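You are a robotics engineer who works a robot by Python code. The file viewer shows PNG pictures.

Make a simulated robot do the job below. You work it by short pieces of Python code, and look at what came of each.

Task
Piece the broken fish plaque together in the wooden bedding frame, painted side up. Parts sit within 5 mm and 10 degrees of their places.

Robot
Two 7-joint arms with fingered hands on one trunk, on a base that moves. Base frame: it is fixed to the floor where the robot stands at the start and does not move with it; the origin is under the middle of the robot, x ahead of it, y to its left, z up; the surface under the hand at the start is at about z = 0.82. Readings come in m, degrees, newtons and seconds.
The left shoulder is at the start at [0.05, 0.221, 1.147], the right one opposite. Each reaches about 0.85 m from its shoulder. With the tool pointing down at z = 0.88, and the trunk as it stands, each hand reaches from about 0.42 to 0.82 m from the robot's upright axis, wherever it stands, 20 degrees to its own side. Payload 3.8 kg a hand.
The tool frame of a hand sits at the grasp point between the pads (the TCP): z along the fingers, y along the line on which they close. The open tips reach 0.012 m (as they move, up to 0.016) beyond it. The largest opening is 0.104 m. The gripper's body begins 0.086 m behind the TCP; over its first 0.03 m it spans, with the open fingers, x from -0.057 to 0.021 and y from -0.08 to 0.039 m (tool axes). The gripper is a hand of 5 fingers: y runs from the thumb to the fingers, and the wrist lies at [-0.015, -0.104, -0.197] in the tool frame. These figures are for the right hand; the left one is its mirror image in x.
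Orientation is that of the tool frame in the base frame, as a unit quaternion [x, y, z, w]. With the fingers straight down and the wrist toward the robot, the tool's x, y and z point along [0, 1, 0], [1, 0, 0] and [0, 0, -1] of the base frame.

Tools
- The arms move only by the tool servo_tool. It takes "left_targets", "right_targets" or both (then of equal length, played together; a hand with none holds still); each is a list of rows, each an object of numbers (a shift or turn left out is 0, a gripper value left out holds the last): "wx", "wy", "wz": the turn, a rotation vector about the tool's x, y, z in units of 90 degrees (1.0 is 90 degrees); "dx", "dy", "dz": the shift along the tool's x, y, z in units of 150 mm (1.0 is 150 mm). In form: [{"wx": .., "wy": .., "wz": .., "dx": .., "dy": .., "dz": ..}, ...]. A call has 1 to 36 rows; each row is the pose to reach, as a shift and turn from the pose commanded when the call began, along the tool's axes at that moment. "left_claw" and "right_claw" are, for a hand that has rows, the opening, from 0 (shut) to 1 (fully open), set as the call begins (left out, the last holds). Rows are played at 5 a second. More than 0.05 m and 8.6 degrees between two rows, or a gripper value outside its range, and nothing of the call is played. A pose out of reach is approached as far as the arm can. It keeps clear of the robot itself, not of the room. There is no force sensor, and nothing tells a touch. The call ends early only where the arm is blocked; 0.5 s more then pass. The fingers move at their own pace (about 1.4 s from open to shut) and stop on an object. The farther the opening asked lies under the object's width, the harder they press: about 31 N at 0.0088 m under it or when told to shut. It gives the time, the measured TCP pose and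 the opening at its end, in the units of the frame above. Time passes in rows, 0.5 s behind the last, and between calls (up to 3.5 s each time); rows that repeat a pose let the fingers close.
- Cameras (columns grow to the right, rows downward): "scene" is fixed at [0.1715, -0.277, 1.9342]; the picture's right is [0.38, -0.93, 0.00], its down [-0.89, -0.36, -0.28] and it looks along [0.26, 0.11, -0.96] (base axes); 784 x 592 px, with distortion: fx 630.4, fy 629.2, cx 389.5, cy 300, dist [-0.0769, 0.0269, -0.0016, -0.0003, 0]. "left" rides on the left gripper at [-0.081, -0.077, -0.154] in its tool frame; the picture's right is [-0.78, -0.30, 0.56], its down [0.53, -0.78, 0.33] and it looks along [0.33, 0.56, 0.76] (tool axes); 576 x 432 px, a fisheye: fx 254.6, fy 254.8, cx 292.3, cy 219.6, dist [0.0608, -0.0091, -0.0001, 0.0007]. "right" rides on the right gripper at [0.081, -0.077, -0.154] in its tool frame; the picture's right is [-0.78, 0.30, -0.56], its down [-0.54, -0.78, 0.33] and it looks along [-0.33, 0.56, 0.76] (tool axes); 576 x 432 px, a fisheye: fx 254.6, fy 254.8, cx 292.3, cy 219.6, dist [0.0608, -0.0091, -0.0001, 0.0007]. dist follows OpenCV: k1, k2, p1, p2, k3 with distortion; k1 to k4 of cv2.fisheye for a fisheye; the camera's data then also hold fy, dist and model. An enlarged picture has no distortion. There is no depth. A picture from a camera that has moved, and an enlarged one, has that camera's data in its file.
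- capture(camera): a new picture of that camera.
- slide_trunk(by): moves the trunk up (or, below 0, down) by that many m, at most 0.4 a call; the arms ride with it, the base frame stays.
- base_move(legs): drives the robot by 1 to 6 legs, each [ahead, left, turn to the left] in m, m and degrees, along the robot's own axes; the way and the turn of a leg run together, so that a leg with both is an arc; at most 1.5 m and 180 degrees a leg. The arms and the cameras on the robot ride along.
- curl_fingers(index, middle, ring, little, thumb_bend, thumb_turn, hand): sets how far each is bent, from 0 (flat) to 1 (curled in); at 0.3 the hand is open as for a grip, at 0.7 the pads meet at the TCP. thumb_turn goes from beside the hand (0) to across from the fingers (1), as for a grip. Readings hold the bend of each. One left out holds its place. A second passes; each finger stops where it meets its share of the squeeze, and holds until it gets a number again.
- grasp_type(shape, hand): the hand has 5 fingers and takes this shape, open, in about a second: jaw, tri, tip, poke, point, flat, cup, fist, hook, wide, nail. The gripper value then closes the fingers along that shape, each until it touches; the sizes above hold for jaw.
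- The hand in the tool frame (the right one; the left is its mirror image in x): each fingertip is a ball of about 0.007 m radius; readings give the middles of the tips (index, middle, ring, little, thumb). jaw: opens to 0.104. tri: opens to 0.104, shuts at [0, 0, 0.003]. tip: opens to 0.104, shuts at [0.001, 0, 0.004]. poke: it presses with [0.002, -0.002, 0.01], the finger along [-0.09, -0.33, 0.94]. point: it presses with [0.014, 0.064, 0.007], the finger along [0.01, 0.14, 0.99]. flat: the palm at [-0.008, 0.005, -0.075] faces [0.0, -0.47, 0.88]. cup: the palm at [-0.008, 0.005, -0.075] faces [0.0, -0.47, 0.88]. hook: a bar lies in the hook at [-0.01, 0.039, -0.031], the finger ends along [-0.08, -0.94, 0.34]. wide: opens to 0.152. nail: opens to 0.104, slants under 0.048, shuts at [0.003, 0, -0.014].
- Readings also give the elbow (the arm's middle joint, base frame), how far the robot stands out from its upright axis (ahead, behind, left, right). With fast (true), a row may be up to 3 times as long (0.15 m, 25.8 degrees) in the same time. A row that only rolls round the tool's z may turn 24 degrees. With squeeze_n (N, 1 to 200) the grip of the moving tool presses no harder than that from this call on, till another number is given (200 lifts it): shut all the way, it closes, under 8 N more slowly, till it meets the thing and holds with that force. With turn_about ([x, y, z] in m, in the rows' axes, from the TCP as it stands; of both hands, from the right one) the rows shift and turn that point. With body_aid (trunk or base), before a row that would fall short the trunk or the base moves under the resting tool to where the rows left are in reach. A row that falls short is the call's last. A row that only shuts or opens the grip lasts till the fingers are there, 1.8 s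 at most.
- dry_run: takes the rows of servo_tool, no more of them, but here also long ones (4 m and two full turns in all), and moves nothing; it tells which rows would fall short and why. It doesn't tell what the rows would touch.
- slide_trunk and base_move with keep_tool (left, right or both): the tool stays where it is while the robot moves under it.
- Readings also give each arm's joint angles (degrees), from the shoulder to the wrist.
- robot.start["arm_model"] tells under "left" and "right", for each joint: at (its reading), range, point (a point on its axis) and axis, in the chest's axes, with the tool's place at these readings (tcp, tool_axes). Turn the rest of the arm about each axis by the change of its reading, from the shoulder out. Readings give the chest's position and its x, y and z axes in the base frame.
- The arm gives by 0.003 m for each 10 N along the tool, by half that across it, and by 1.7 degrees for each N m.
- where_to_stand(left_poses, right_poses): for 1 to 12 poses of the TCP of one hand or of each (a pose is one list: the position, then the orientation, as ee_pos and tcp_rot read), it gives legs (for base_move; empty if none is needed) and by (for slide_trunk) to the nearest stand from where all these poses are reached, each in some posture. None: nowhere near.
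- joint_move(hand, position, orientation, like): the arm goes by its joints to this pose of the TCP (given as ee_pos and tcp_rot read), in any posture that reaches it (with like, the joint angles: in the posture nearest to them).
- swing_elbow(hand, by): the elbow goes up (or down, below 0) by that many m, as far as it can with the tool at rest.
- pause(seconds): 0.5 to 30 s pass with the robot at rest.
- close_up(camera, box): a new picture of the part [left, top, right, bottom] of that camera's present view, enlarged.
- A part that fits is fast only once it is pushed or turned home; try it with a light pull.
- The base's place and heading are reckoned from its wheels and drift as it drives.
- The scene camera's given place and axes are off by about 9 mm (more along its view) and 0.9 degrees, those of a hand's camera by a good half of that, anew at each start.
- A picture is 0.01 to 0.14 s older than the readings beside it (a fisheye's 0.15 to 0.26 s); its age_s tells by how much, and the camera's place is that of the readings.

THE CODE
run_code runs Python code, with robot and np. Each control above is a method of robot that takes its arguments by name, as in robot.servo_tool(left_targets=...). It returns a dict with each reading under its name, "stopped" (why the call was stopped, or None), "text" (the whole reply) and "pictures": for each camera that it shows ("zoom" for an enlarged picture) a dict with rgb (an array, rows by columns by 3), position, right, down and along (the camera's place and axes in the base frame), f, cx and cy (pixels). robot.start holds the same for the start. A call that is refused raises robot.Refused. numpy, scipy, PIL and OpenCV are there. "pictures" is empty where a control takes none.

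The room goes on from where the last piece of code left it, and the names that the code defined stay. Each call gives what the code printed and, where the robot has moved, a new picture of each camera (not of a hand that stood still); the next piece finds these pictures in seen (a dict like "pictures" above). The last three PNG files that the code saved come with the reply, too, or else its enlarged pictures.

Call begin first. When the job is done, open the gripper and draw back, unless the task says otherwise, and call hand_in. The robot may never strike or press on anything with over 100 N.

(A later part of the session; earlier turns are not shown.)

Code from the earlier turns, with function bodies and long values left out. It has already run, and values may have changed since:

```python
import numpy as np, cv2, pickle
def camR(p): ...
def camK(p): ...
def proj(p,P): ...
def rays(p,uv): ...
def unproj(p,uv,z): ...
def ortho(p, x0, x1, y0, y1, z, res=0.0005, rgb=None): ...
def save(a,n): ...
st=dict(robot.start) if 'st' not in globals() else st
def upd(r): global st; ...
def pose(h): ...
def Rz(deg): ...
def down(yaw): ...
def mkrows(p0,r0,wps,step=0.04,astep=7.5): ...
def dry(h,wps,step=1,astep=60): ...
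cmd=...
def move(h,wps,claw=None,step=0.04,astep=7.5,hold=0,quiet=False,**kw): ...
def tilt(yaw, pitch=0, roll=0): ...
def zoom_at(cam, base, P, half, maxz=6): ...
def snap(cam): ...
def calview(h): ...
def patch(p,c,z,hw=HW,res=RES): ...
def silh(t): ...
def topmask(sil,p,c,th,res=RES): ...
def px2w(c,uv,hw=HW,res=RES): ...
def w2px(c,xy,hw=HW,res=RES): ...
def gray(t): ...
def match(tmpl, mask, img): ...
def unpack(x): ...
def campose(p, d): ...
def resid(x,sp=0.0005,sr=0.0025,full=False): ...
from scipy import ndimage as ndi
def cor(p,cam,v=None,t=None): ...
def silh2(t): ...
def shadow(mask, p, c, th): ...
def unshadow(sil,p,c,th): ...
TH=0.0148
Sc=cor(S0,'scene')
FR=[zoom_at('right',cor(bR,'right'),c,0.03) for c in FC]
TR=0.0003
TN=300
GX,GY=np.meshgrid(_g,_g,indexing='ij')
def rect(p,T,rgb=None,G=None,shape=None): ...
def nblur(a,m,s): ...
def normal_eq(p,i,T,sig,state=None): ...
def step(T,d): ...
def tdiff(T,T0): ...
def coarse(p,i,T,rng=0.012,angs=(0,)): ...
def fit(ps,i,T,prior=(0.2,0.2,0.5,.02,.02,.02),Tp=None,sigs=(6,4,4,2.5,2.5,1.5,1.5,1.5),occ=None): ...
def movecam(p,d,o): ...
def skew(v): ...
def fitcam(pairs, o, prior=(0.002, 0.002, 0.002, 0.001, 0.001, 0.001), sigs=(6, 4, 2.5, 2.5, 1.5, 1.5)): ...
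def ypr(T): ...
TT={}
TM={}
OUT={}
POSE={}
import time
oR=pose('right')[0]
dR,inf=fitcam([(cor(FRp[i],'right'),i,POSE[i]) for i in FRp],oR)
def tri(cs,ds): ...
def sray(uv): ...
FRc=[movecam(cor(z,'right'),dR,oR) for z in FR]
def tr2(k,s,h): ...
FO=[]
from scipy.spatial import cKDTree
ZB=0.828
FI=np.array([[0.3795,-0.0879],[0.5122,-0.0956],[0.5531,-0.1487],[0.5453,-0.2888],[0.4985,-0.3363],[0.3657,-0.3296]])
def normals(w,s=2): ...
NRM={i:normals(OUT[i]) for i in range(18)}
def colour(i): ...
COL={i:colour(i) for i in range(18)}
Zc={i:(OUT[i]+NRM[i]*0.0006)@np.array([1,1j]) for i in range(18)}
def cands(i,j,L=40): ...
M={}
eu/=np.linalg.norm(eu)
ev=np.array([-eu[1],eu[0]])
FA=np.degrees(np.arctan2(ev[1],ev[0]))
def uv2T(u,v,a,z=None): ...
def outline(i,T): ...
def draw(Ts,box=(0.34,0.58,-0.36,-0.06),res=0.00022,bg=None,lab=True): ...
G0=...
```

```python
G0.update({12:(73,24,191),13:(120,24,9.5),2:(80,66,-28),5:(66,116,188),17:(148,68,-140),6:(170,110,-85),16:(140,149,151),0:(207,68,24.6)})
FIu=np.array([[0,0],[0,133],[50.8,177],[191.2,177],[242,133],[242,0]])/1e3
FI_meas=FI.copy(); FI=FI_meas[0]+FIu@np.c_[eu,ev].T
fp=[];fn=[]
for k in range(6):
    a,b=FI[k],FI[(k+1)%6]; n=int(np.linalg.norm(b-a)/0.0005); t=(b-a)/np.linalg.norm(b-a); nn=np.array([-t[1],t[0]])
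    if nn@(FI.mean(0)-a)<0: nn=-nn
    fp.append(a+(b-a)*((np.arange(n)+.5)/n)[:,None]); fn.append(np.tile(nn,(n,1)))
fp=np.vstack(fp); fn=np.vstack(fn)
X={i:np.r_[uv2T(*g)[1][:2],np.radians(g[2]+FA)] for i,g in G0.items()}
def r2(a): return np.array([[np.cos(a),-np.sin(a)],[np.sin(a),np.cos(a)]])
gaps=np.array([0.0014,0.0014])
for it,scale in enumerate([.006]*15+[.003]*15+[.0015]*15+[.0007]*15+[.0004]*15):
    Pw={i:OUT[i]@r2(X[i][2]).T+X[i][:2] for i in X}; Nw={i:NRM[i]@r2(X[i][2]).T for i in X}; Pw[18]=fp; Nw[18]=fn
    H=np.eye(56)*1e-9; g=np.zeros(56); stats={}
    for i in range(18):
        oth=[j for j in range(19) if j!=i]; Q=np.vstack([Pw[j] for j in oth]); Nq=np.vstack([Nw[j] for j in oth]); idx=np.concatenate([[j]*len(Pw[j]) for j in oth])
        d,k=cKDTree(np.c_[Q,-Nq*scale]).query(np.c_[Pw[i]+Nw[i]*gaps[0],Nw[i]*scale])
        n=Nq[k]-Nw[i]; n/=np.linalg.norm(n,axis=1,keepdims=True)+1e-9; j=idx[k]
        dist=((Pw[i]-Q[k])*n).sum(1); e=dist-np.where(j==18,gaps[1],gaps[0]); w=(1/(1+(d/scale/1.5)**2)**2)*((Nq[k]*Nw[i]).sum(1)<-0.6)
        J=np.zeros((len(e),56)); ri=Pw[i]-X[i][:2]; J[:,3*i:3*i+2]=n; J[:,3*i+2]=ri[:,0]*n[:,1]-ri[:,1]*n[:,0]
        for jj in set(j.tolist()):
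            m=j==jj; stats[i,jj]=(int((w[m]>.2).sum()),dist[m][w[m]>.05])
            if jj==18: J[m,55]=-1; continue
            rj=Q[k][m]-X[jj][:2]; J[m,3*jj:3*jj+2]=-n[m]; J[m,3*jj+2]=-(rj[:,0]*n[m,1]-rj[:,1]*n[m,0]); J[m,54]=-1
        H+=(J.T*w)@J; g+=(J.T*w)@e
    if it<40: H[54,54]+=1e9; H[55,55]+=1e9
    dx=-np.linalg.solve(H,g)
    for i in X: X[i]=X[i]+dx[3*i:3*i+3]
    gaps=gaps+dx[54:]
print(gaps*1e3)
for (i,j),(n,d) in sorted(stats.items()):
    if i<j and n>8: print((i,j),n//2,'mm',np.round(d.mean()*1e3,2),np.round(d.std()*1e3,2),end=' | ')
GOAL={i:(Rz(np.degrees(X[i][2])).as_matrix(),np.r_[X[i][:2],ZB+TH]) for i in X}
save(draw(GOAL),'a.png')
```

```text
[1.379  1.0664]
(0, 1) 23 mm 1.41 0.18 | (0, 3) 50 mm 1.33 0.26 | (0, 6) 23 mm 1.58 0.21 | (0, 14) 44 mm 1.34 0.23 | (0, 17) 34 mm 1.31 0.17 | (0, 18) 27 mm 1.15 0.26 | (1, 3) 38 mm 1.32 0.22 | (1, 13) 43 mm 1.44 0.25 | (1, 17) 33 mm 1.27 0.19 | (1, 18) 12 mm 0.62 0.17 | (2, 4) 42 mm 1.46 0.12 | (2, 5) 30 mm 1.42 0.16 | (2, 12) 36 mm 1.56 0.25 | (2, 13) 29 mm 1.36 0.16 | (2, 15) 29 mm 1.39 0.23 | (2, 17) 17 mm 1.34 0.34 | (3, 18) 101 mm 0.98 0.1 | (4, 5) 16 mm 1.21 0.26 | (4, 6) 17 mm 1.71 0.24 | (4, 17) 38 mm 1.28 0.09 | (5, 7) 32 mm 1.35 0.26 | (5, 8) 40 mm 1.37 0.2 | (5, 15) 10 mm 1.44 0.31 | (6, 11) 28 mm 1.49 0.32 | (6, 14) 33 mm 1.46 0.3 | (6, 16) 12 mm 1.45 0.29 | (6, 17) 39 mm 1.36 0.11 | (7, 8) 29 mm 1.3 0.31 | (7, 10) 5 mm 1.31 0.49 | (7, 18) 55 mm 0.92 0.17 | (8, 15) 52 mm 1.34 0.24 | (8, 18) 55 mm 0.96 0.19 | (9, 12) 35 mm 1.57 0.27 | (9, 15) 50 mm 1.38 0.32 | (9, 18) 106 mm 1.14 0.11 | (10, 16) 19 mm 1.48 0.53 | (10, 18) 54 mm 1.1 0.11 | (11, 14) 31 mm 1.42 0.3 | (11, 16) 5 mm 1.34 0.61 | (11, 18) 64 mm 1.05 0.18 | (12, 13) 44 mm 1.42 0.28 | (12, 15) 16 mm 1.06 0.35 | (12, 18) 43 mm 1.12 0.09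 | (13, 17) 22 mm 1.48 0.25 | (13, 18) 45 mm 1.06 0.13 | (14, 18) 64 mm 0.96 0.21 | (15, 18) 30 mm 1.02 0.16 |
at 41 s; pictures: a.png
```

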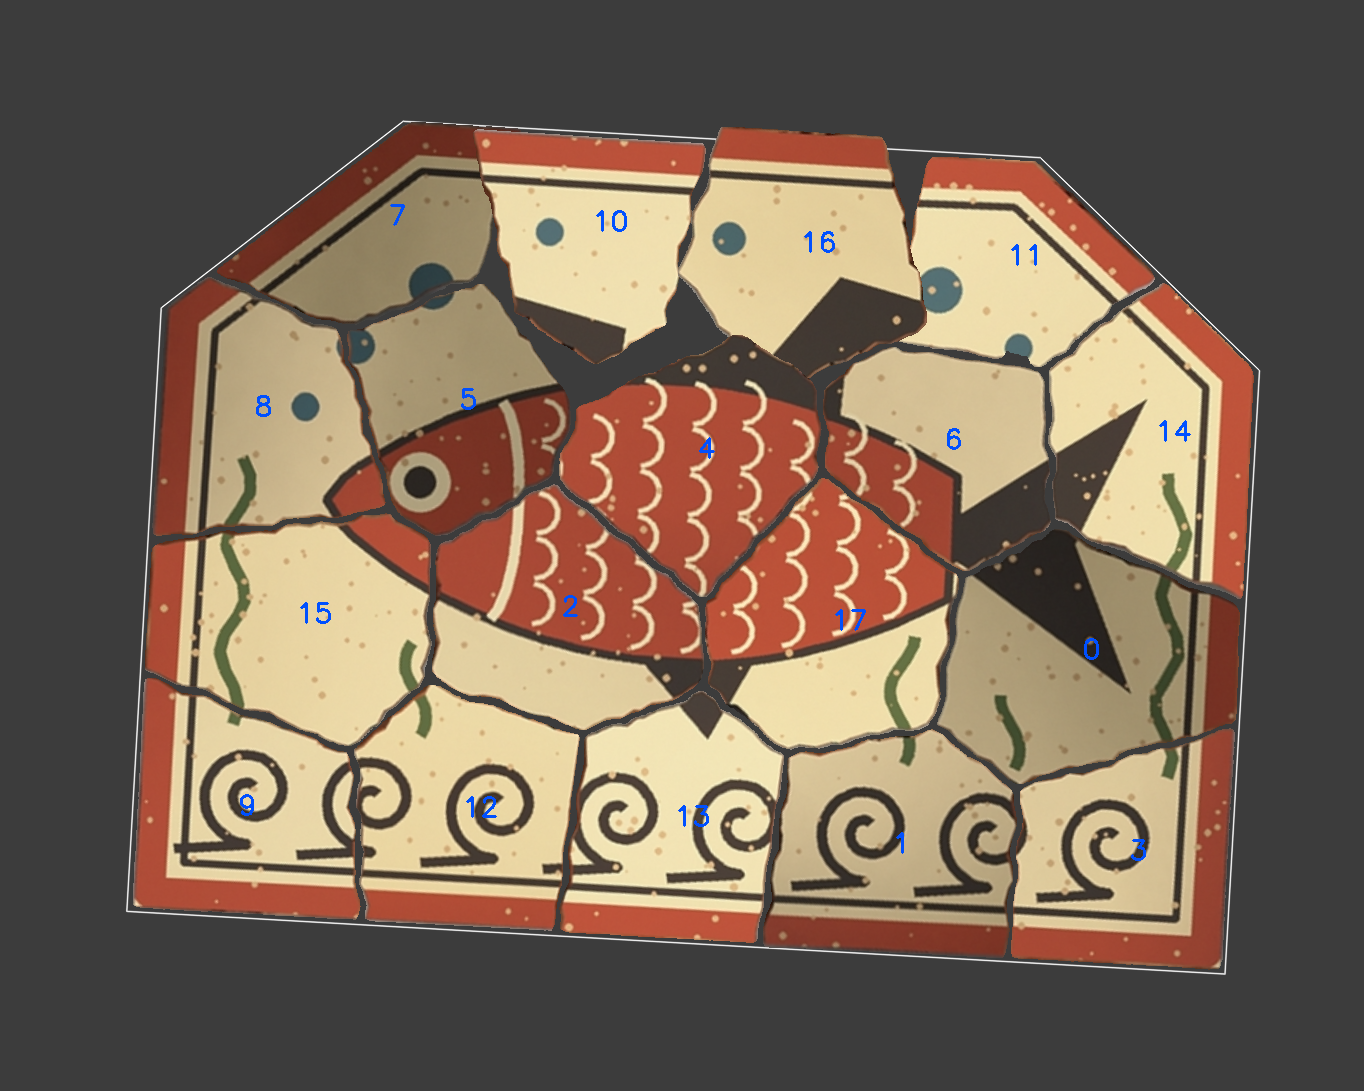

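```python
X[16]=np.r_[uv2T(93,149,151)[1][:2],np.radians(151+FA)]; X[10]=np.r_[uv2T(143,155,16)[1][:2],np.radians(16+FA)]
def relax(X,gaps,scales):
  for it,scale in enumerate(scales):
    Pw={i:OUT[i]@r2(X[i][2]).T+X[i][:2] for i in X}; Nw={i:NRM[i]@r2(X[i][2]).T for i in X}; Pw[18]=fp; Nw[18]=fn
    H=np.eye(56)*1e-9; g=np.zeros(56); stats={}
    for i in range(18):
        oth=[j for j in range(19) if j!=i]; Q=np.vstack([Pw[j] for j in oth]); Nq=np.vstack([Nw[j] for j in oth]); idx=np.concatenate([[j]*len(Pw[j]) for j in oth])
        d,k=cKDTree(np.c_[Q,-Nq*scale]).query(np.c_[Pw[i]+Nw[i]*gaps[0],Nw[i]*scale])
        n=Nq[k]-Nw[i]; n/=np.linalg.norm(n,axis=1,keepdims=True)+1e-9; j=idx[k]
        dist=((Pw[i]-Q[k])*n).sum(1); e=dist-np.where(j==18,gaps[1],gaps[0]); w=(1/(1+(d/scale/1.5)**2)**2)*((Nq[k]*Nw[i]).sum(1)<-0.6)
        J=np.zeros((len(e),56)); ri=Pw[i]-X[i][:2]; J[:,3*i:3*i+2]=n; J[:,3*i+2]=ri[:,0]*n[:,1]-ri[:,1]*n[:,0]
        for jj in set(j.tolist()):
            m=j==jj; stats[i,jj]=(int((w[m]>.2).sum()),dist[m][w[m]>.05])
            if jj==18: J[m,55]=-1; w[m]*=4; continue
            rj=Q[k][m]-X[jj][:2]; J[m,3*jj:3*jj+2]=-n[m]; J[m,3*jj+2]=-(rj[:,0]*n[m,1]-rj[:,1]*n[m,0]); J[m,54]=-1
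        H+=(J.T*w)@J; g+=(J.T*w)@e
    if it<30: H[54,54]+=1e9; H[55,55]+=1e9
    dx=-np.linalg.solve(H,g)
    for i in X: X[i]=X[i]+dx[3*i:3*i+3]
    gaps=gaps+dx[54:]
  return gaps,stats
gaps,stats=relax(X,gaps,[.004]*15+[.002]*15+[.001]*15+[.0007]*15)
print(gaps*1e3)
for (i,j),(n,d) in sorted(stats.items()):
    if i<j and n>8: print((i,j),n//2,'mm',np.round(d.mean()*1e3,2),np.round(d.std()*1e3,2),end=' | ')
GOAL={i:(Rz(np.degrees(X[i][2])).as_matrix(),np.r_[X[i][:2],ZB+TH]) for i in X}
print(); print({i:round(np.degrees(X[i][2]),1) for i in sorted(X)})
save(draw(GOAL),'a.png')
pickle.dump((TT,TM,OUT,NRM,POSE,GOAL,FI,FO),open('model.pkl','wb'))
```

```text
[1.1645 1.2039]
(0, 1) 23 mm 1.04 0.18 | (0, 3) 50 mm 1.16 0.28 | (0, 6) 24 mm 1.55 0.2 | (0, 14) 45 mm 0.94 0.24 | (0, 17) 34 mm 1.22 0.18 | (0, 18) 27 mm 1.36 0.18 | (1, 3) 38 mm 1.21 0.2 | (1, 13) 43 mm 1.22 0.28 | (1, 17) 34 mm 1.0 0.21 | (1, 18) 56 mm 1.15 0.09 | (2, 4) 43 mm 1.31 0.13 | (2, 5) 30 mm 1.17 0.15 | (2, 12) 37 mm 1.38 0.27 | (2, 13) 29 mm 1.12 0.16 | (2, 15) 30 mm 1.26 0.26 | (2, 17) 18 mm 1.14 0.29 | (3, 18) 101 mm 1.22 0.09 | (4, 5) 17 mm 1.16 0.3 | (4, 6) 18 mm 1.79 0.23 | (4, 10) 21 mm 1.2 0.24 | (4, 16) 40 mm 1.25 0.19 | (4, 17) 39 mm 1.1 0.12 | (5, 7) 33 mm 1.2 0.26 | (5, 8) 40 mm 1.0 0.22 | (5, 15) 11 mm 1.05 0.36 | (5, 16) 35 mm 0.94 0.19 | (6, 10) 17 mm 1.64 0.37 | (6, 11) 32 mm 1.35 0.48 | (6, 14) 35 mm 1.41 0.31 | (6, 17) 39 mm 1.19 0.11 | (7, 8) 32 mm 0.96 0.34 | (7, 16) 35 mm 1.25 0.34 | (7, 18) 81 mm 1.19 0.15 | (8, 15) 53 mm 1.03 0.25 | (8, 18) 63 mm 1.16 0.11 | (9, 12) 38 mm 1.56 0.29 | (9, 15) 50 mm 1.06 0.31 | (9, 18) 106 mm 1.24 0.1 | (10, 11) 42 mm 0.88 0.36 | (10, 16) 43 mm 1.03 0.25 | (10, 18) 54 mm 1.22 0.06 | (11, 14) 34 mm 1.05 0.29 | (11, 18) 65 mm 1.2 0.17 | (12, 13) 45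 mm 1.29 0.27 | (12, 15) 23 mm 0.74 0.37 | (12, 18) 44 mm 1.22 0.07 | (13, 17) 24 mm 1.49 0.27 | (13, 18) 45 mm 1.25 0.1 | (14, 18) 80 mm 1.2 0.13 | (15, 18) 30 mm 1.24 0.14 | (16, 18) 38 mm 1.23 0.13 | 
{0: np.float64(22.6), 1: np.float64(139.5), 2: np.float64(-46.5), 3: np.float64(-98.1), 4: np.float64(182.2), 5: np.float64(189.9), 6: np.float64(-104.9), 7: np.float64(212.2), 8: np.float64(-0.7), 9: np.float64(40.2), 10: np.float64(13.0), 11: np.float64(-117.1), 12: np.float64(187.7), 13: np.float64(6.4), 14: np.float64(136.1), 15: np.float64(-116.2), 16: np.float64(147.4), 17: np.float64(-125.5)}
at 41 s; pictures: a.png
```

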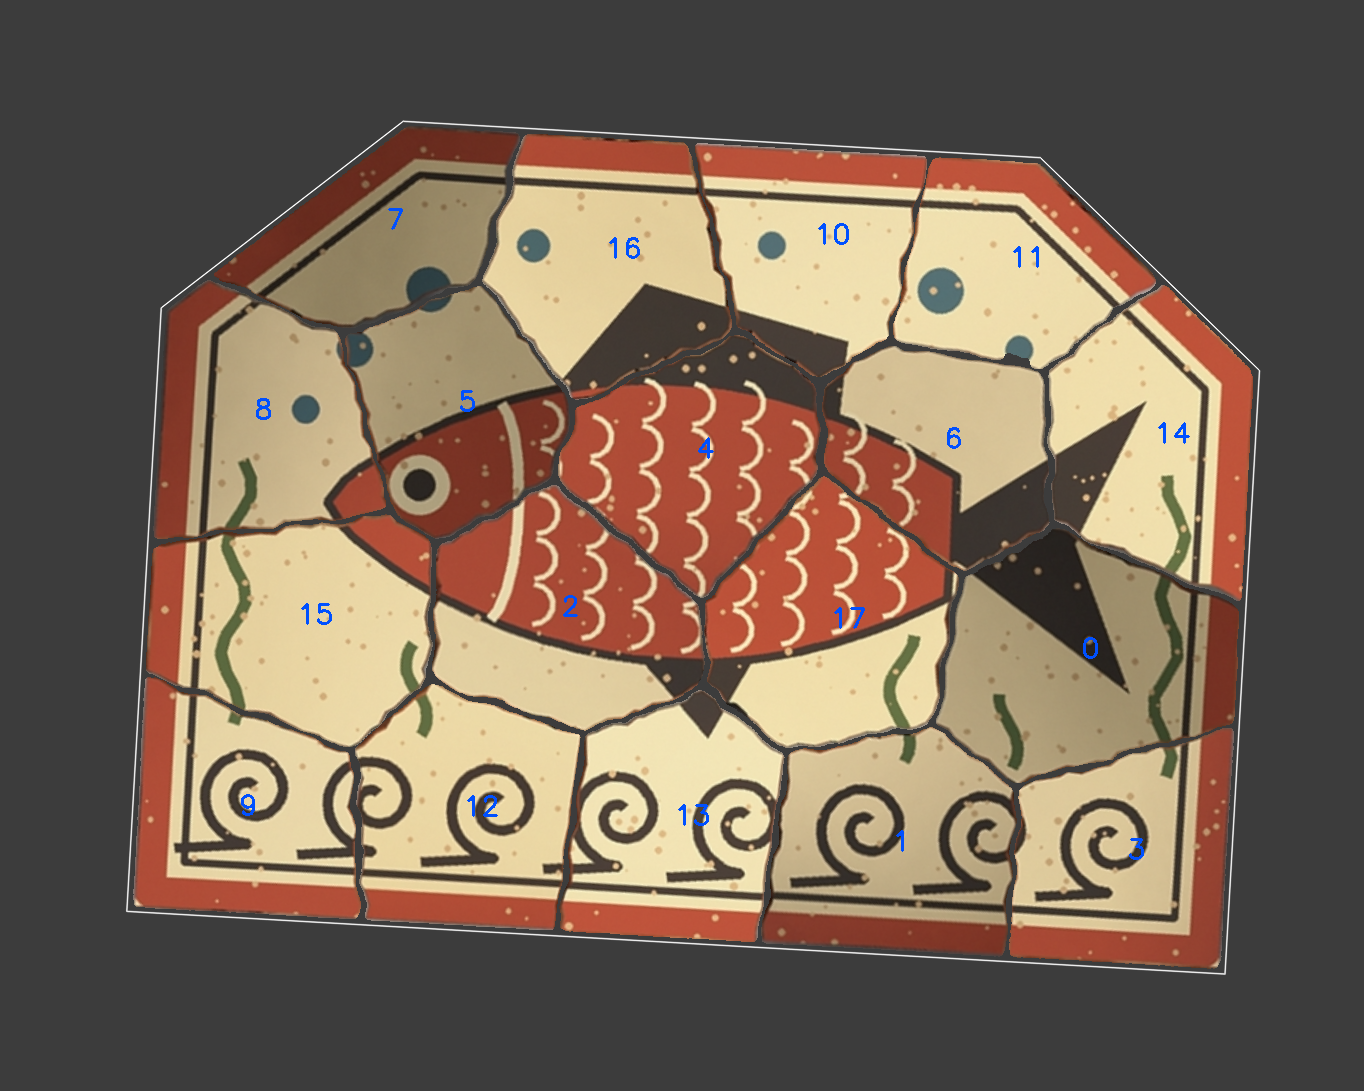

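```python
move('right',([0.48,-0.22,0.97],down(0)))
move('left',([0.44,0.10,0.98],tilt(-55,0,0)))
def setw(h,c,**kw): return move(h,cmd[h],claw=c,quiet=True,**kw)
ims=[]
for shp in ('tri','tip','nail'):
    upd(robot.grasp_type(shape=shp,hand='right'))
    for c in (0.7,0.6,0.5,0.4):
        setw('right',c); upd(robot.pause(seconds=0.5))
        print(shp,c,st['right_gripper_width'],st['right_bend'],st['right_fingertips'])
        if c==0.5:
            b=snap('left'); ims.append(zoom_at('left',b,pose('right')[0]+[0,0,0.04],0.09)['rgb'])
            b=snap('right'); ims.append(zoom_at('right',b,pose('right')[0],0.05)['rgb'])
save(np.vstack([np.hstack(ims[0::2]),np.hstack(ims[1::2])]),'a.png')
```

```text
right at [ 0.478  -0.222   0.9726] err mm [-2.  -2.   2.6] deg [-0.   -0.16  0.  ] w 0.1039 t 42.6
left at [0.4399 0.1021 0.981 ] err mm [-0.1  2.1  1. ] deg [-0.03  0.11 -0.09] w 0.1037 t 44.8
tri 0.7 0.073 [0.42, 0.42, 0.95, 0.96, 0.42, 0.99] [[0.009, 0.0432, 0.0041], [-0.0092, 0.0452, 0.0041], [-0.0251, -0.007, -0.0546], [-0.0363, -0.0079, -0.0613], [-0.0003, -0.044, 0.0027]]
tri 0.6 0.0629 [0.46, 0.46, 0.95, 0.96, 0.46, 0.99] [[0.0092, 0.0382, 0.0043], [-0.0081, 0.0383, 0.0044], [-0.0252, -0.0065, -0.0543], [-0.0363, -0.0082, -0.0626], [-0.0006, -0.0394, 0.0023]]
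tri 0.5 0.0515 [0.5, 0.5, 0.95, 0.96, 0.51, 1.0] [[0.0097, 0.0339, 0.0044], [-0.0087, 0.0335, 0.0035], [-0.0252, -0.0065, -0.0543], [-0.0363, -0.0082, -0.0626], [-0.0006, -0.034, 0.0033]]
tri 0.4 0.0417 [0.54, 0.54, 0.95, 0.96, 0.54, 1.0] [[0.0088, 0.0273, 0.0037], [-0.008, 0.0282, 0.0037], [-0.0252, -0.0065, -0.0543], [-0.0363, -0.0082, -0.0626], [-0.0005, -0.0296, 0.0024]]
tip 0.7 0.0734 [0.41, 0.93, 0.95, 0.96, 0.42, 1.0] [[0.0, 0.044, 0.0041], [-0.0087, -0.004, -0.0473], [-0.0252, -0.0065, -0.0543], [-0.0372, -0.008, -0.062], [-0.0003, -0.0451, 0.0037]]
tip 0.6 0.0628 [0.45, 0.93, 0.95, 0.96, 0.47, 1.0] [[0.0004, 0.038, 0.0035], [-0.0087, -0.004, -0.0473], [-0.0252, -0.0065, -0.0543], [-0.0362, -0.0075, -0.0614], [0.0003, -0.0389, 0.0028]]
tip 0.5 0.0508 [0.5, 0.93, 0.95, 0.96, 0.51, 1.0] [[-0.0005, 0.0329, 0.0043], [-0.0087, -0.004, -0.0473], [-0.0252, -0.0065, -0.0543], [-0.0363, -0.0075, -0.0618], [-0.0001, -0.0343, 0.0024]]
tip 0.4 0.0412 [0.54, 0.93, 0.95, 0.96, 0.55, 1.0] [[-0.0003, 0.0283, 0.0032], [-0.0087, -0.004, -0.0473], [-0.0252, -0.0065, -0.0543], [-0.036, -0.0087, -0.0617], [0.0005, -0.0277, 0.003]]
nail 0.7 0.0717 [0.42, 0.93, 0.95, 0.96, 0.42, 1.0] [[-0.0005, 0.0429, 0.0039], [-0.0094, -0.0044, -0.0467], [-0.0257, -0.0074, -0.0558], [-0.036, -0.0087, -0.0617], [0.0001, -0.0438, 0.0024]]
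nail 0.6 0.0623 [0.49, 0.93, 0.95, 0.96, 0.38, 1.0] [[-0.0002, 0.0382, -0.0034], [-0.0094, -0.0044, -0.0467], [-0.0254, -0.0072, -0.055], [-0.036, -0.0087, -0.0617], [0.0001, -0.0397, -0.0045]]
nail 0.5 0.0519 [0.56, 0.93, 0.95, 0.96, 0.38, 1.0] [[0.0002, 0.0325, -0.0111], [-0.0088, -0.0032, -0.0466], [-0.0254, -0.0066, -0.0556], [-0.0367, -0.0089, -0.0619], [0.0004, -0.0341, -0.0125]]
nail 0.4 0.0424 [0.64, 0.93, 0.95, 0.96, 0.41, 1.0] [[0.0012, 0.0275, -0.0138], [-0.0088, -0.0032, -0.0466], [-0.0247, -0.0074, -0.0548], [-0.0365, -0.0074, -0.0617], [0.0009, -0.0289, -0.0159]]
at 67 s; pictures: scene, right, left, a.png
```

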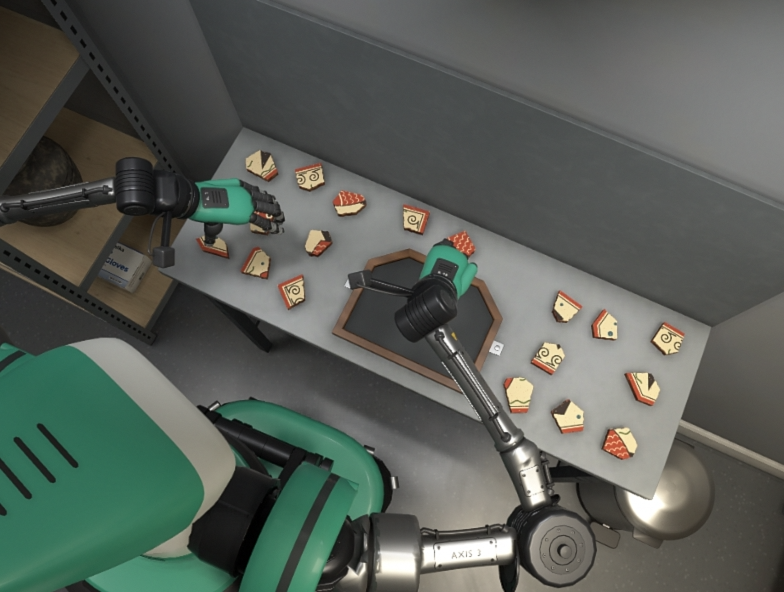

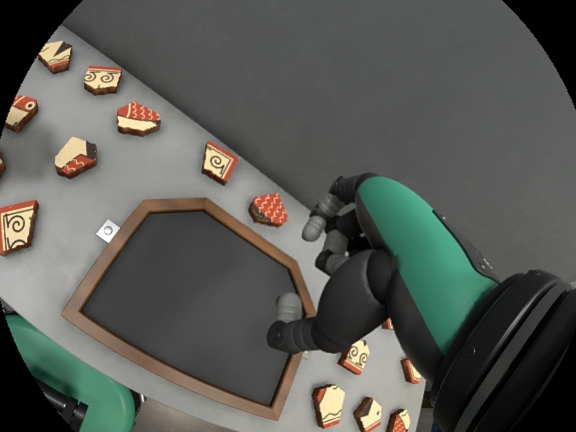

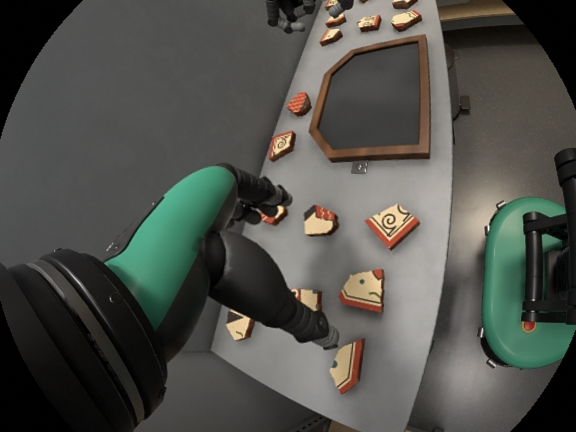

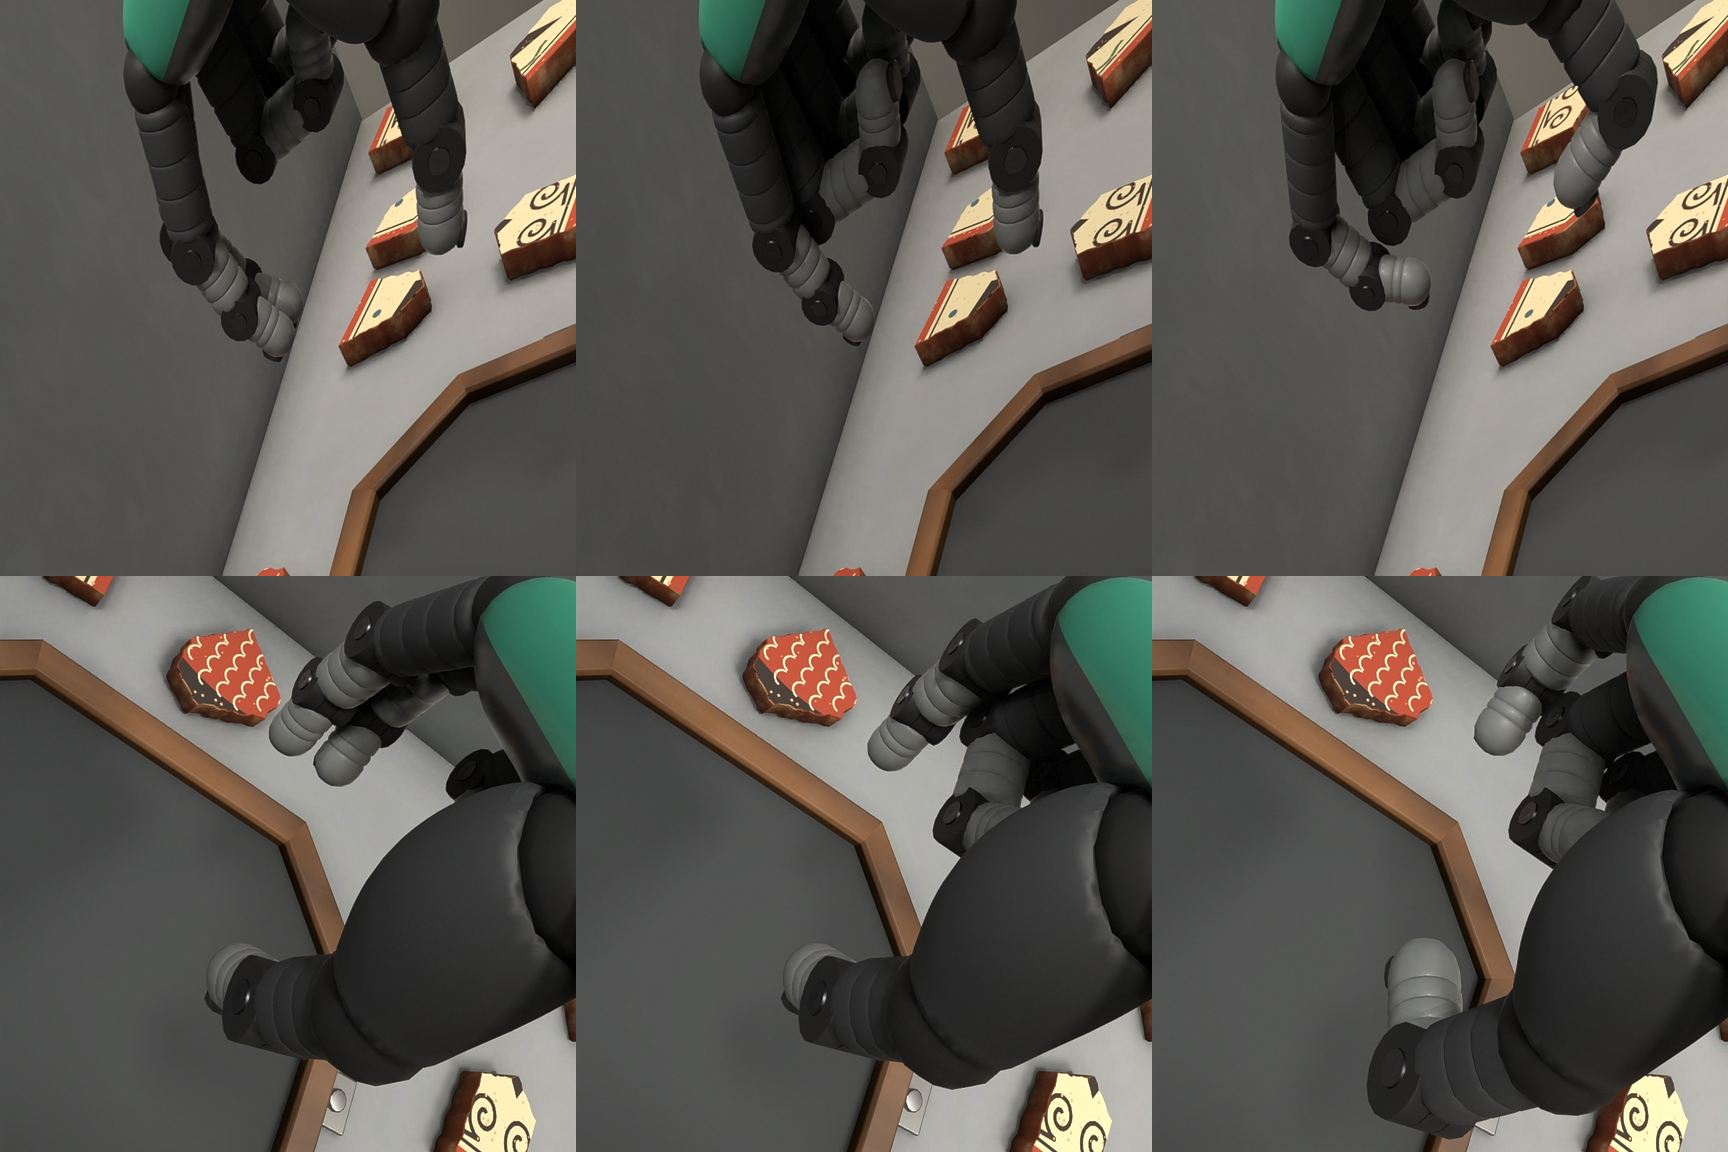

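```python
upd(robot.grasp_type(shape='tri',hand='right')); upd(robot.grasp_type(shape='tri',hand='left'))
move('left',([0.42,0.2,1.05],down(0)))
t0=time.time()
p=[0.46,-0.21,0.845]
r=dry('right',[(p,down(0))]+[(p,down(a)) for a in range(10,181,10)],1,60); print(r['text']); print(r.keys())
r=dry('right',[(p,down(0))]+[(p,down(-a)) for a in range(10,181,10)],1,60); print(r['text'])
print(time.time()-t0)
```

```text
left at [0.4191 0.2021 1.052 ] err mm [-0.9  2.1  2. ] deg [ 0.16  0.   -0.  ] w 0.1024 t 71.9
every row is in reach
right fingertips at the last pose, as now bent (base frame): [[0.407, -0.217, 0.839], [0.402, -0.2, 0.839], [0.469, -0.184, 0.898], [0.47, -0.173, 0.905], [0.521, -0.209, 0.841]]
dict_keys(['stopped', 'text', 'every row is in reach', 'right fingertips at the last pose, as now bent (base frame)', 'pictures'])
right hand would fall short: row 14, 15, 16, 17, 18, 19 (row 14: joint 3, 7 at its end (1 is at the shoulder); short by 0.001 m and 5.0 degrees; another posture of the arm reaches the last pose; with body_aid the robot looks for a place from which the rows are in reach)
right fingertips at the last pose, as now bent (base frame): [[0.407, -0.217, 0.839], [0.402, -0.2, 0.839], [0.469, -0.184, 0.898], [0.47, -0.173, 0.905], [0.521, -0.209, 0.841]]
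1.8001446723937988
at 72 s; pictures: scene, right, left
```

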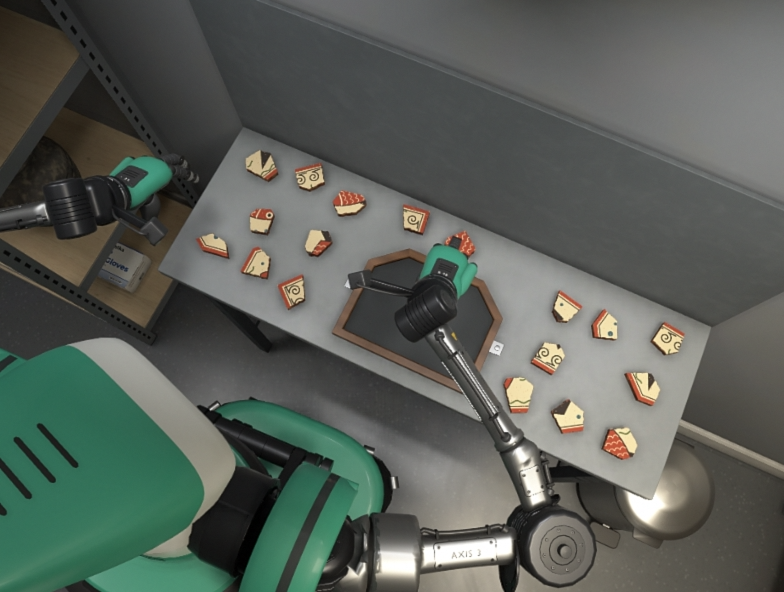

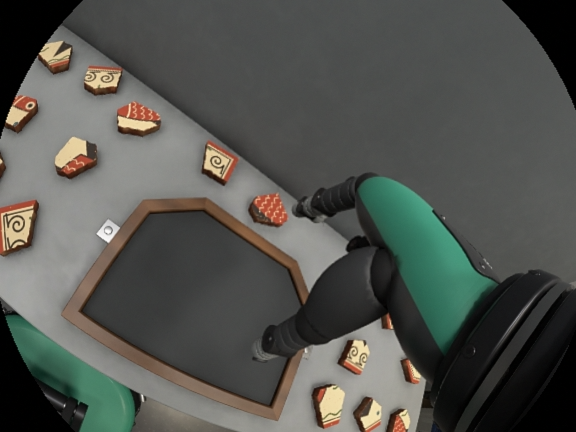

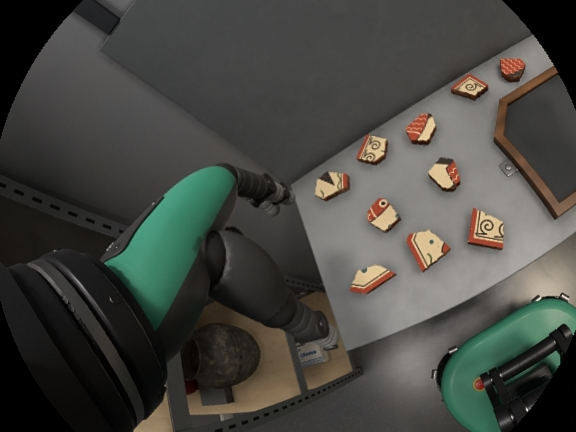

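```python
import re
def yawrange(h,xy,z=0.845):
    p=[xy[0],xy[1],z]; out=[]; y0=30 if h=='right' else -30
    for s in (-1,1):
        angs=[y0+s*a for a in range(0,161,10)]
        t=dry(h,[(p,down(a)) for a in angs],5,90)['text']
        m=re.search(r'fall short: row (\d+)',t)
        out.append(angs[-1] if not m else (angs[int(m.group(1))-2] if int(m.group(1))>1 else None))
    return out
for xy in [(0.40,-0.11),(0.39,-0.21),(0.39,-0.31),(0.52,-0.13),(0.52,-0.29),(0.44,0.2),(0.62,0.19),(0.52,0.1),(0.41,0.03),(0.61,0.0),(0.58,-0.65),(0.37,-0.62),(0.39,-0.42),(0.47,-0.52)]:
    print(xy,'R',yawrange('right',xy),'L',yawrange('left',xy) if xy[1]>-0.35 else '')
```

```text
(0.4, -0.11) R [-90, 180] L [-180, 90]
(0.39, -0.21) R [-100, 180] L [-140, 30]
(0.39, -0.31) R [-120, 180] L [-70, -30]
(0.52, -0.13) R [-130, 180] L [-130, 20]
(0.52, -0.29) R [-130, 180] L [None, None]
(0.44, 0.2) R [20, 140] L [-180, 110]
(0.62, 0.19) R [10, 60] L [-100, 110]
(0.52, 0.1) R [-40, 130] L [-180, 130]
(0.41, 0.03) R [-110, 180] L [-180, 90]
(0.61, 0.0) R [-80, 100] L [-100, 80]
(0.58, -0.65) R [None, None] L 
(0.37, -0.62) R [-130, 110] L 
(0.39, -0.42) R [-130, 180] L 
(0.47, -0.52) R [-130, 110] L
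at 76 s; pictures: scene
```

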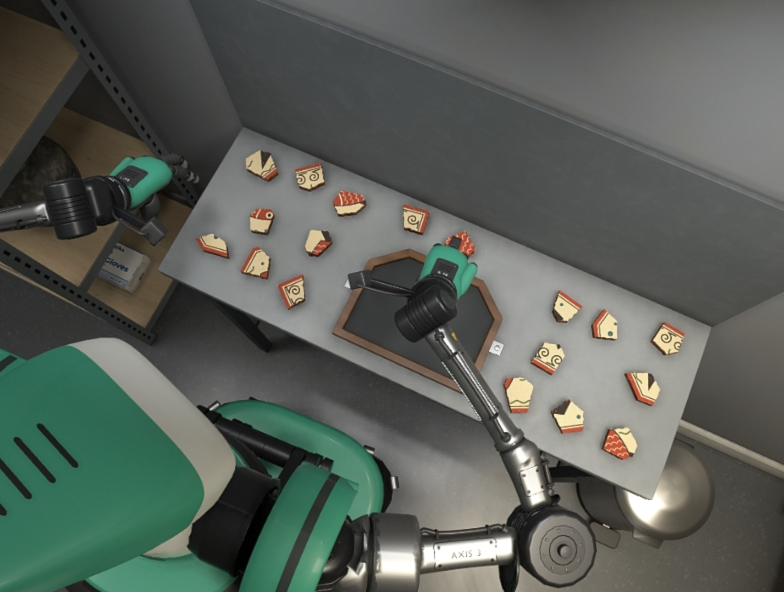

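```python
lib7 = r'''
from scipy.spatial import cKDTree
def r2(a): return np.array([[np.cos(a),-np.sin(a)],[np.sin(a),np.cos(a)]])
def centroid(w):
    c=w[:,0]*np.roll(w[:,1],-1)-w[:,1]*np.roll(w[:,0],-1); return ((w+np.roll(w,-1,0))*c[:,None]).sum(0)/(3*c.sum())
COM={i:centroid(OUT[i]) for i in OUT}
SM={i:ndi.gaussian_filter1d(OUT[i],3,axis=0,mode='wrap') for i in OUT}
def contact(q,lat,sgn,rad):
    # q: outline as (along, lateral); ball comes from side sgn; returns centre's along coordinate and the normal's angle off the axis
    m=np.abs(q[:,1]-lat)<rad*0.98
    if not m.any(): return None
    v=sgn*q[m,0]+np.sqrt(rad**2-(q[m,1]-lat)**2); k=v.argmax()
    return sgn*v[k], np.degrees(np.arcsin((lat-q[m,1][k])/rad))
def grasp(i,th,s,shape='tri'):
    # th: direction thumb->fingers in the shard frame (deg); s: lateral offset (to the left) from the centre of mass
    Rm=r2(np.radians(th)); q=(SM[i]-COM[i])@Rm; lats=(.009,-.009) if shape=='tri' else (0.,)
    worst=0; res=None
    for ds in (0,-.0015,.0015):
        cs=[contact(q,s+ds+l,1,.007) for l in lats]+[contact(q,s+ds,-1,.008)]
        if any(c is None for c in cs): return None
        if res is None: res=cs
        worst=max(worst,max(abs(c[1]) for c in cs))
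    f=np.mean([c[0] for c in res[:-1]]); t=res[-1][0]; w=f-t-.015; mid=(f-.007+t+.008)/2
    balls=np.array([[c[0],s+l] for c,l in zip(res,lats+(0.,))])@Rm.T+COM[i]
    return dict(i=i,th=th,s=s,shape=shape,w=w,worst=worst,ang=[round(c[1]) for c in res],dd=abs(res[0][0]-res[-2][0]),tcp=np.array([mid,s])@Rm.T+COM[i],balls=balls,ax=Rm[:,0])
def gcost(g): return (g['worst']/15)**2+(g['s']/.005)**2*.5+(g['dd']/.005)**2*.5+max(0,g['w']-.06)*200
def under(g,T,others,extra=.004,rad=.0095):
    # shards whose tops the fingers would stand over
    b=np.vstack([g['balls']+g['ax']*e*np.array([1]*(len(g['balls'])-1)+[-1])[:,None] for e in (0,extra)])@T[0][:2,:2].T+T[1][:2]
    hit=set()
    for j,Tj in others.items():
        if j==g['i']: continue
        o=outline(j,Tj)
        if np.min(np.linalg.norm(o[:,None]-b[None],axis=2))<rad or any(cv2.pointPolygonTest((o*1e3).astype(np.float32),tuple((x*1e3).tolist()),False)>0 for x in b): hit.add(j)
    return hit
'''
open('lib7.py','w').write(lib7); exec(lib7)
GR={}
for i in range(18):
    L=[]
    for shape in ('tri','tip'):
      for th in range(0,360,4):
        for s in (np.arange(-10,11,1)/1e3 if shape=='tri' else np.arange(-5,6,1)/1e3):
            g=grasp(i,th,s,shape)
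            if g and g['worst']<28 and g['dd']<.008 and g['w']<.072:
                g['c']=gcost(g); g['hit']=frozenset(under(g,GOAL[i],GOAL)); g['yaw']=(th+ypr(GOAL[i])[0]+180)%360-180; L.append(g)
    GR[i]=L
    best={}
    for g in sorted(L,key=lambda g:g['c']):
        k=(g['shape'],g['hit'])
        if not any(k[0]==b[0] and b[1]<=k[1] for b in best): best[k]=g
    print(i,len(L))
    for k,g in best.items(): print('   ',k[0],sorted(k[1]),'yaw',round(g['yaw']),'th',g['th'],'s',round(g['s']*1e3),'w',round(g['w']*1e3),'ang',g['ang'],'worst',round(g['worst']),'c',round(g['c'],1))
```

```text
14, 17] yaw -89 th 16 s 0 w 48 ang [3, -16, 5] worst 16 c 1.2
    tri [0, 4, 14] yaw -93 th 12 s -1 w 48 ang [5, 16, 4] worst 16 c 1.2
    tri [4, 14] yaw -89 th 16 s 1 w 48 ang [0, -12, 9] worst 16 c 1.2
    tri [0, 11, 17] yaw 155 th 260 s 0 w 41 ang [-10, -10, -16] worst 17 c 1.6
    tri [10, 11, 17] yaw -21 th 84 s 3 w 40 ang [16, 12, 11] worst 17 c 1.8
    tri [11, 17] yaw 155 th 260 s -2 w 40 ang [-12, -4, -17] worst 18 c 1.9
    tri [0, 4, 10, 11] yaw 39 th 144 s 4 w 52 ang [18, -16, 12] worst 24 c 2.9
    tri [0, 10, 14] yaw -141 th 324 s 0 w 52 ang [18, -13, 14] worst 27 c 3.4
    tri [0, 10, 11] yaw 15 th 120 s -5 w 46 ang [-10, -19, -12] worst 21 c 3.7
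7 752
    tip [5] yaw -148 th 0 s 0 w 33 ang [-6, -4] worst 6 c 0.1
    tri [5] yaw 32 th 180 s 2 w 33 ang [4, 3, 2] worst 7 c 0.3
    tip [8, 16] yaw 132 th 280 s 3 w 62 ang [20, -6] worst 22 c 2.6
    tip [8] yaw -28 th 120 s 3 w 50 ang [26, -13] worst 26 c 3.1
    tri [16] yaw 60 th 208 s -9 w 35 ang [-25, -23, -14] worst 25 c 5.7
8 1027
    tip [5] yaw -89 th 272 s 0 w 45 ang [5, 3] worst 8 c 0.3
    tri [5] yaw 91 th 92 s -1 w 44 ang [-2, -6, -5] worst 9 c 0.4
    tip [7, 15] yaw 15 th 16 s 3 w 56 ang [3, 1] worst 9 c 0.5
    tri [7, 15] yaw -169 th 192 s -4 w 55 ang [-7, -10, 3] worst 11 c 0.9
    tip [15] yaw -157 th 204 s -5 w 54 ang [-2, -13] worst 14 c 1.4
    tri [15] yaw -153 th 208 s 0 w 57 ang [-13, -11, -10] worst 20 c 2.5
9 1194
    tri [12] yaw -92 th 228 s -1 w 48 ang [0, 5, 2] worst 6 c 0.2
    tip [12] yaw 84 th 44 s 2 w 48 ang [1, -4] worst 5 c 0.2
    tip [15] yaw 172 th 132 s 1 w 43 ang [4, 4] worst 8 c 0.3
    tri [15] yaw 172 th 132 s 1 w 43 ang [2, 6, 4] worst 8 c 0.4
10 948
    tip [4, 6] yaw 1 th 348 s -1 w 49 ang [-6, -1] worst 8 c 0.3
    tri [4, 6] yaw 1 th 348 s -1 w 50 ang [-5, -4, -1] worst 8 c 0.4
    tip [11, 16] yaw -83 th 264 s 1 w 43 ang [-4, 4] worst 9 c 0.4
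    tip [4] yaw -15 th 332 s 1 w 46 ang [12, 12] worst 15 c 1.0
    tri [4, 11, 16] yaw 101 th 88 s 2 w 42 ang [0, 1, 11] worst 15 c 1.1
    tri [4] yaw -15 th 332 s 1 w 46 ang [11, 13, 12] worst 15 c 1.3
    tri [11, 16] yaw -95 th 252 s -2 w 42 ang [7, -9, -17] worst 17 c 1.4
    tip [6] yaw -163 th 184 s 1 w 49 ang [18, 21] worst 21 c 2.0
    tri [6] yaw 13 th 0 s -3 w 48 ang [-16, -17, -20] worst 22 c 2.8
11 1013
    tip [6] yaw -9 th 108 s 1 w 44 ang [4, -1] worst 6 c 0.2
    tip [10, 14] yaw 35 th 152 s 0 w 51 ang [-1, -6] worst 10 c 0.5
    tri [10, 14] yaw 79 th 196 s -2 w 54 ang [2, -3, 2] worst 10 c 0.5
    tri [4, 6, 10] yaw -53 th 64 s 2 w 50 ang [9, 7, 1] worst 10 c 0.7
    tri [6, 14] yaw 171 th 288 s 1 w 44 ang [4, 2, -2] worst 13 c 0.8
    tri [6, 10] yaw 3 th 120 s 4 w 44 ang [-2, -7, -1] worst 10 c 0.8
    tri [6] yaw -5 th 112 s 5 w 43 ang [2, -6, 7] worst 11 c 1.0
12 1371
    tip [9, 13, 15] yaw -100 th 72 s 1 w 47 ang [-1, 0] worst 4 c 0.1
    tip [2] yaw 172 th 344 s 1 w 49 ang [5, 0] worst 6 c 0.2
    tip [9, 13] yaw -96 th 76 s 1 w 47 ang [-3, -2] worst 6 c 0.2
    tri [9, 13] yaw -96 th 76 s 1 w 47 ang [-2, 3, -2] worst 6 c 0.2
    tri [2] yaw 172 th 344 s 1 w 49 ang [5, 4, 0] worst 6 c 0.2
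    tip [13, 15] yaw 40 th 212 s 1 w 58 ang [1, -1] worst 9 c 0.4
    tip [15] yaw -160 th 12 s -5 w 52 ang [-22, -21] worst 24 c 3.1
    tri [13, 15] yaw -160 th 12 s -5 w 52 ang [-23, -21, -21] worst 23 c 4.1
    tri [15] yaw -160 th 12 s -6 w 51 ang [-24, -22, -22] worst 24 c 4.5
13 1281
    tri [1, 2, 12] yaw 82 th 76 s -1 w 43 ang [1, -6, -3] worst 6 c 0.2
    tip [1, 12] yaw -106 th 248 s 1 w 44 ang [6, -4] worst 8 c 0.3
    tri [1, 12] yaw -98 th 256 s 3 w 44 ang [-1, -4, -2] worst 6 c 0.3
    tip [2, 4, 17] yaw 174 th 168 s 3 w 54 ang [3, 0] worst 8 c 0.5
    tri [2, 4, 17] yaw 174 th 168 s 3 w 54 ang [2, 3, 0] worst 8 c 0.5
    tip [12, 17] yaw -42 th 312 s 3 w 60 ang [4, 0] worst 8 c 0.5
    tip [2, 17] yaw -6 th 348 s -3 w 54 ang [0, -2] worst 9 c 0.6
    tip [2] yaw 6 th 0 s 0 w 51 ang [11, 10] worst 12 c 0.6
    tri [2, 17] yaw 166 th 160 s -1 w 55 ang [8, 10, -2] worst 12 c 0.8
    tri [2] yaw -174 th 180 s 0 w 51 ang [-10, -12, -9] worst 14 c 1.0
    tip [17] yaw 158 th 152 s 5 w 52 ang [17, 11] worst 20 c 2.2
    tri [17] yaw 162 th 156 s 7 w 51 ang [16, 15, 12] worst 17 c 2.6
14 1150
    tip [6] yaw 84 th 308 s 0 w 44 ang [-3, -2] worst 4 c 0.1
    tri [6] yaw -96 th 128 s -1 w 44 ang [2, 3, -2] worst 6 c 0.2
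    tip [0] yaw -36 th 188 s 0 w 53 ang [-7, -2] worst 11 c 0.6
    tri [0] yaw -32 th 192 s 2 w 54 ang [-14, -14, 3] worst 14 c 1.3
15 1091
    tip [8, 9, 12] yaw 16 th 132 s -4 w 50 ang [-2, 1] worst 9 c 0.7
    tri [2, 12] yaw -96 th 20 s 1 w 62 ang [6, -6, -4] worst 9 c 0.7
    tip [2] yaw -88 th 28 s -2 w 62 ang [9, 5] worst 9 c 0.8
    tri [2, 5] yaw -88 th 28 s 3 w 62 ang [-5, -1, 4] worst 7 c 0.8
    tri [2, 9] yaw 92 th 208 s -1 w 62 ang [2, -6, 11] worst 11 c 0.9
    tip [5, 8, 9] yaw -40 th 76 s -1 w 54 ang [7, -14] worst 15 c 1.0
    tip [8, 9] yaw -12 th 104 s -1 w 45 ang [9, 14] worst 15 c 1.0
    tri [2, 8] yaw 88 th 204 s -3 w 61 ang [-3, -3, 7] worst 12 c 1.1
    tri [8, 9] yaw 168 th 284 s 0 w 45 ang [-13, -7, -12] worst 16 c 1.2
    tri [2] yaw 84 th 200 s 1 w 62 ang [4, 4, -5] worst 13 c 1.3
    tip [5, 9] yaw 136 th 252 s 2 w 56 ang [14, -17] worst 19 c 1.8
    tip [8, 12] yaw 56 th 172 s 4 w 63 ang [-3, 14] worst 16 c 2.0
    tri [5, 9] yaw 144 th 260 s 8 w 52 ang [15, 9, -5] worst 20 c 3.5
    tri [8, 12] yaw 28 th 144 s -6 w 49 ang [-19, -23, -13] worst 25 c 4.6
16 1284
    tip [5, 7, 10] yaw -77 th 136 s 1 w 51 ang [-6, -1] worst 9 c 0.3
    tip [4, 7, 10] yaw 63 th 276 s 2 w 56 ang [2, -1] worst 8 c 0.4
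    tip [4, 7] yaw -149 th 64 s -1 w 58 ang [-6, 1] worst 9 c 0.4
    tip [2, 4, 5] yaw -9 th 204 s 2 w 58 ang [5, 1] worst 9 c 0.5
    tri [5, 7, 10] yaw -73 th 140 s 3 w 51 ang [-4, -7, 0] worst 8 c 0.5
    tri [2, 4, 5] yaw -5 th 208 s 3 w 57 ang [3, 4, -4] worst 8 c 0.5
    tip [4, 5] yaw 175 th 28 s -3 w 57 ang [5, -1] worst 10 c 0.6
    tip [5, 10] yaw 119 th 332 s 1 w 49 ang [5, 9] worst 11 c 0.6
    tri [4, 5, 7] yaw -157 th 56 s -5 w 58 ang [2, 2, 2] worst 9 c 0.9
    tri [4, 5] yaw -1 th 212 s 3 w 57 ang [-1, 0, -10] worst 14 c 1.1
    tri [4, 7] yaw -149 th 64 s -2 w 58 ang [-7, 2, -6] worst 14 c 1.1
    tip [4] yaw -169 th 44 s 3 w 52 ang [6, 15] worst 15 c 1.2
    tip [7, 10] yaw -93 th 120 s 4 w 48 ang [12, -5] worst 15 c 1.3
    tri [5, 10] yaw -65 th 148 s -2 w 48 ang [-8, -15, -9] worst 15 c 1.3
    tri [4] yaw 7 th 220 s -6 w 51 ang [-10, -11, -11] worst 13 c 1.7
    tri [7, 10] yaw -93 th 120 s 2 w 49 ang [12, 10, 18] worst 20 c 2.3
    tip [5] yaw 155 th 8 s -2 w 56 ang [-20, -22] worst 26 c 3.0
17 1458
    tip [0, 2] yaw 90 th 216 s 1 w 54 ang [2, 1] worst 3 c 0.1
    tip [6, 13] yaw 138 th 264 s 2 w 53 ang [-1, 1] worst 5 c 0.2
    tri [0, 1, 2, 4] yaw 46 th 172 s 0 w 54 ang [1, 0, -3] worst 7 c 0.2
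    tri [0, 6, 13] yaw -38 th 88 s -1 w 53 ang [-3, 3, 8] worst 8 c 0.3
    tri [6, 13] yaw -38 th 88 s 0 w 53 ang [1, 3, 8] worst 8 c 0.3
    tip [0, 1, 4] yaw 50 th 176 s 1 w 54 ang [-8, -4] worst 8 c 0.3
    tip [1, 4, 6] yaw -178 th 308 s 0 w 58 ang [8, 2] worst 10 c 0.4
    tri [0, 1, 4] yaw 42 th 168 s 0 w 54 ang [3, 10, 5] worst 13 c 0.8
    tri [0, 2, 4, 6] yaw -98 th 28 s 1 w 53 ang [-8, 7, 3] worst 13 c 0.8
    tri [0, 2, 4] yaw -98 th 28 s -2 w 53 ang [-11, 5, -5] worst 13 c 0.9
    tri [1, 4, 6] yaw -170 th 316 s 3 w 57 ang [-6, 0, -6] worst 14 c 1.1
    tri [0, 2, 6] yaw -94 th 32 s -3 w 53 ang [-15, 4, -2] worst 15 c 1.3
    tri [0, 2] yaw -94 th 32 s -4 w 53 ang [-16, 3, -6] worst 16 c 1.5
    tip [1, 4] yaw -154 th 332 s -3 w 50 ang [-18, -17] worst 19 c 1.8
    tip [1, 6] yaw -10 th 116 s -5 w 53 ang [-22, -20] worst 23 c 2.9
    tri [1, 4] yaw 30 th 156 s 4 w 50 ang [16, 20, 16] worst 22 c 3.1
    tri [0, 4] yaw 58 th 184 s -10 w 47 ang [-12, -4, -9] worst 15 c 3.2
    tip [0, 4] yaw -118 th 8 s 5 w 49 ang [10, 17] worst 28 c 3.9
    tri [1, 6] yaw -14 th 112 s -7 w 51 ang [-24, -26, -22] worst 28 c 5.5
at 76 s; pictures: none, as the robot has not moved
```

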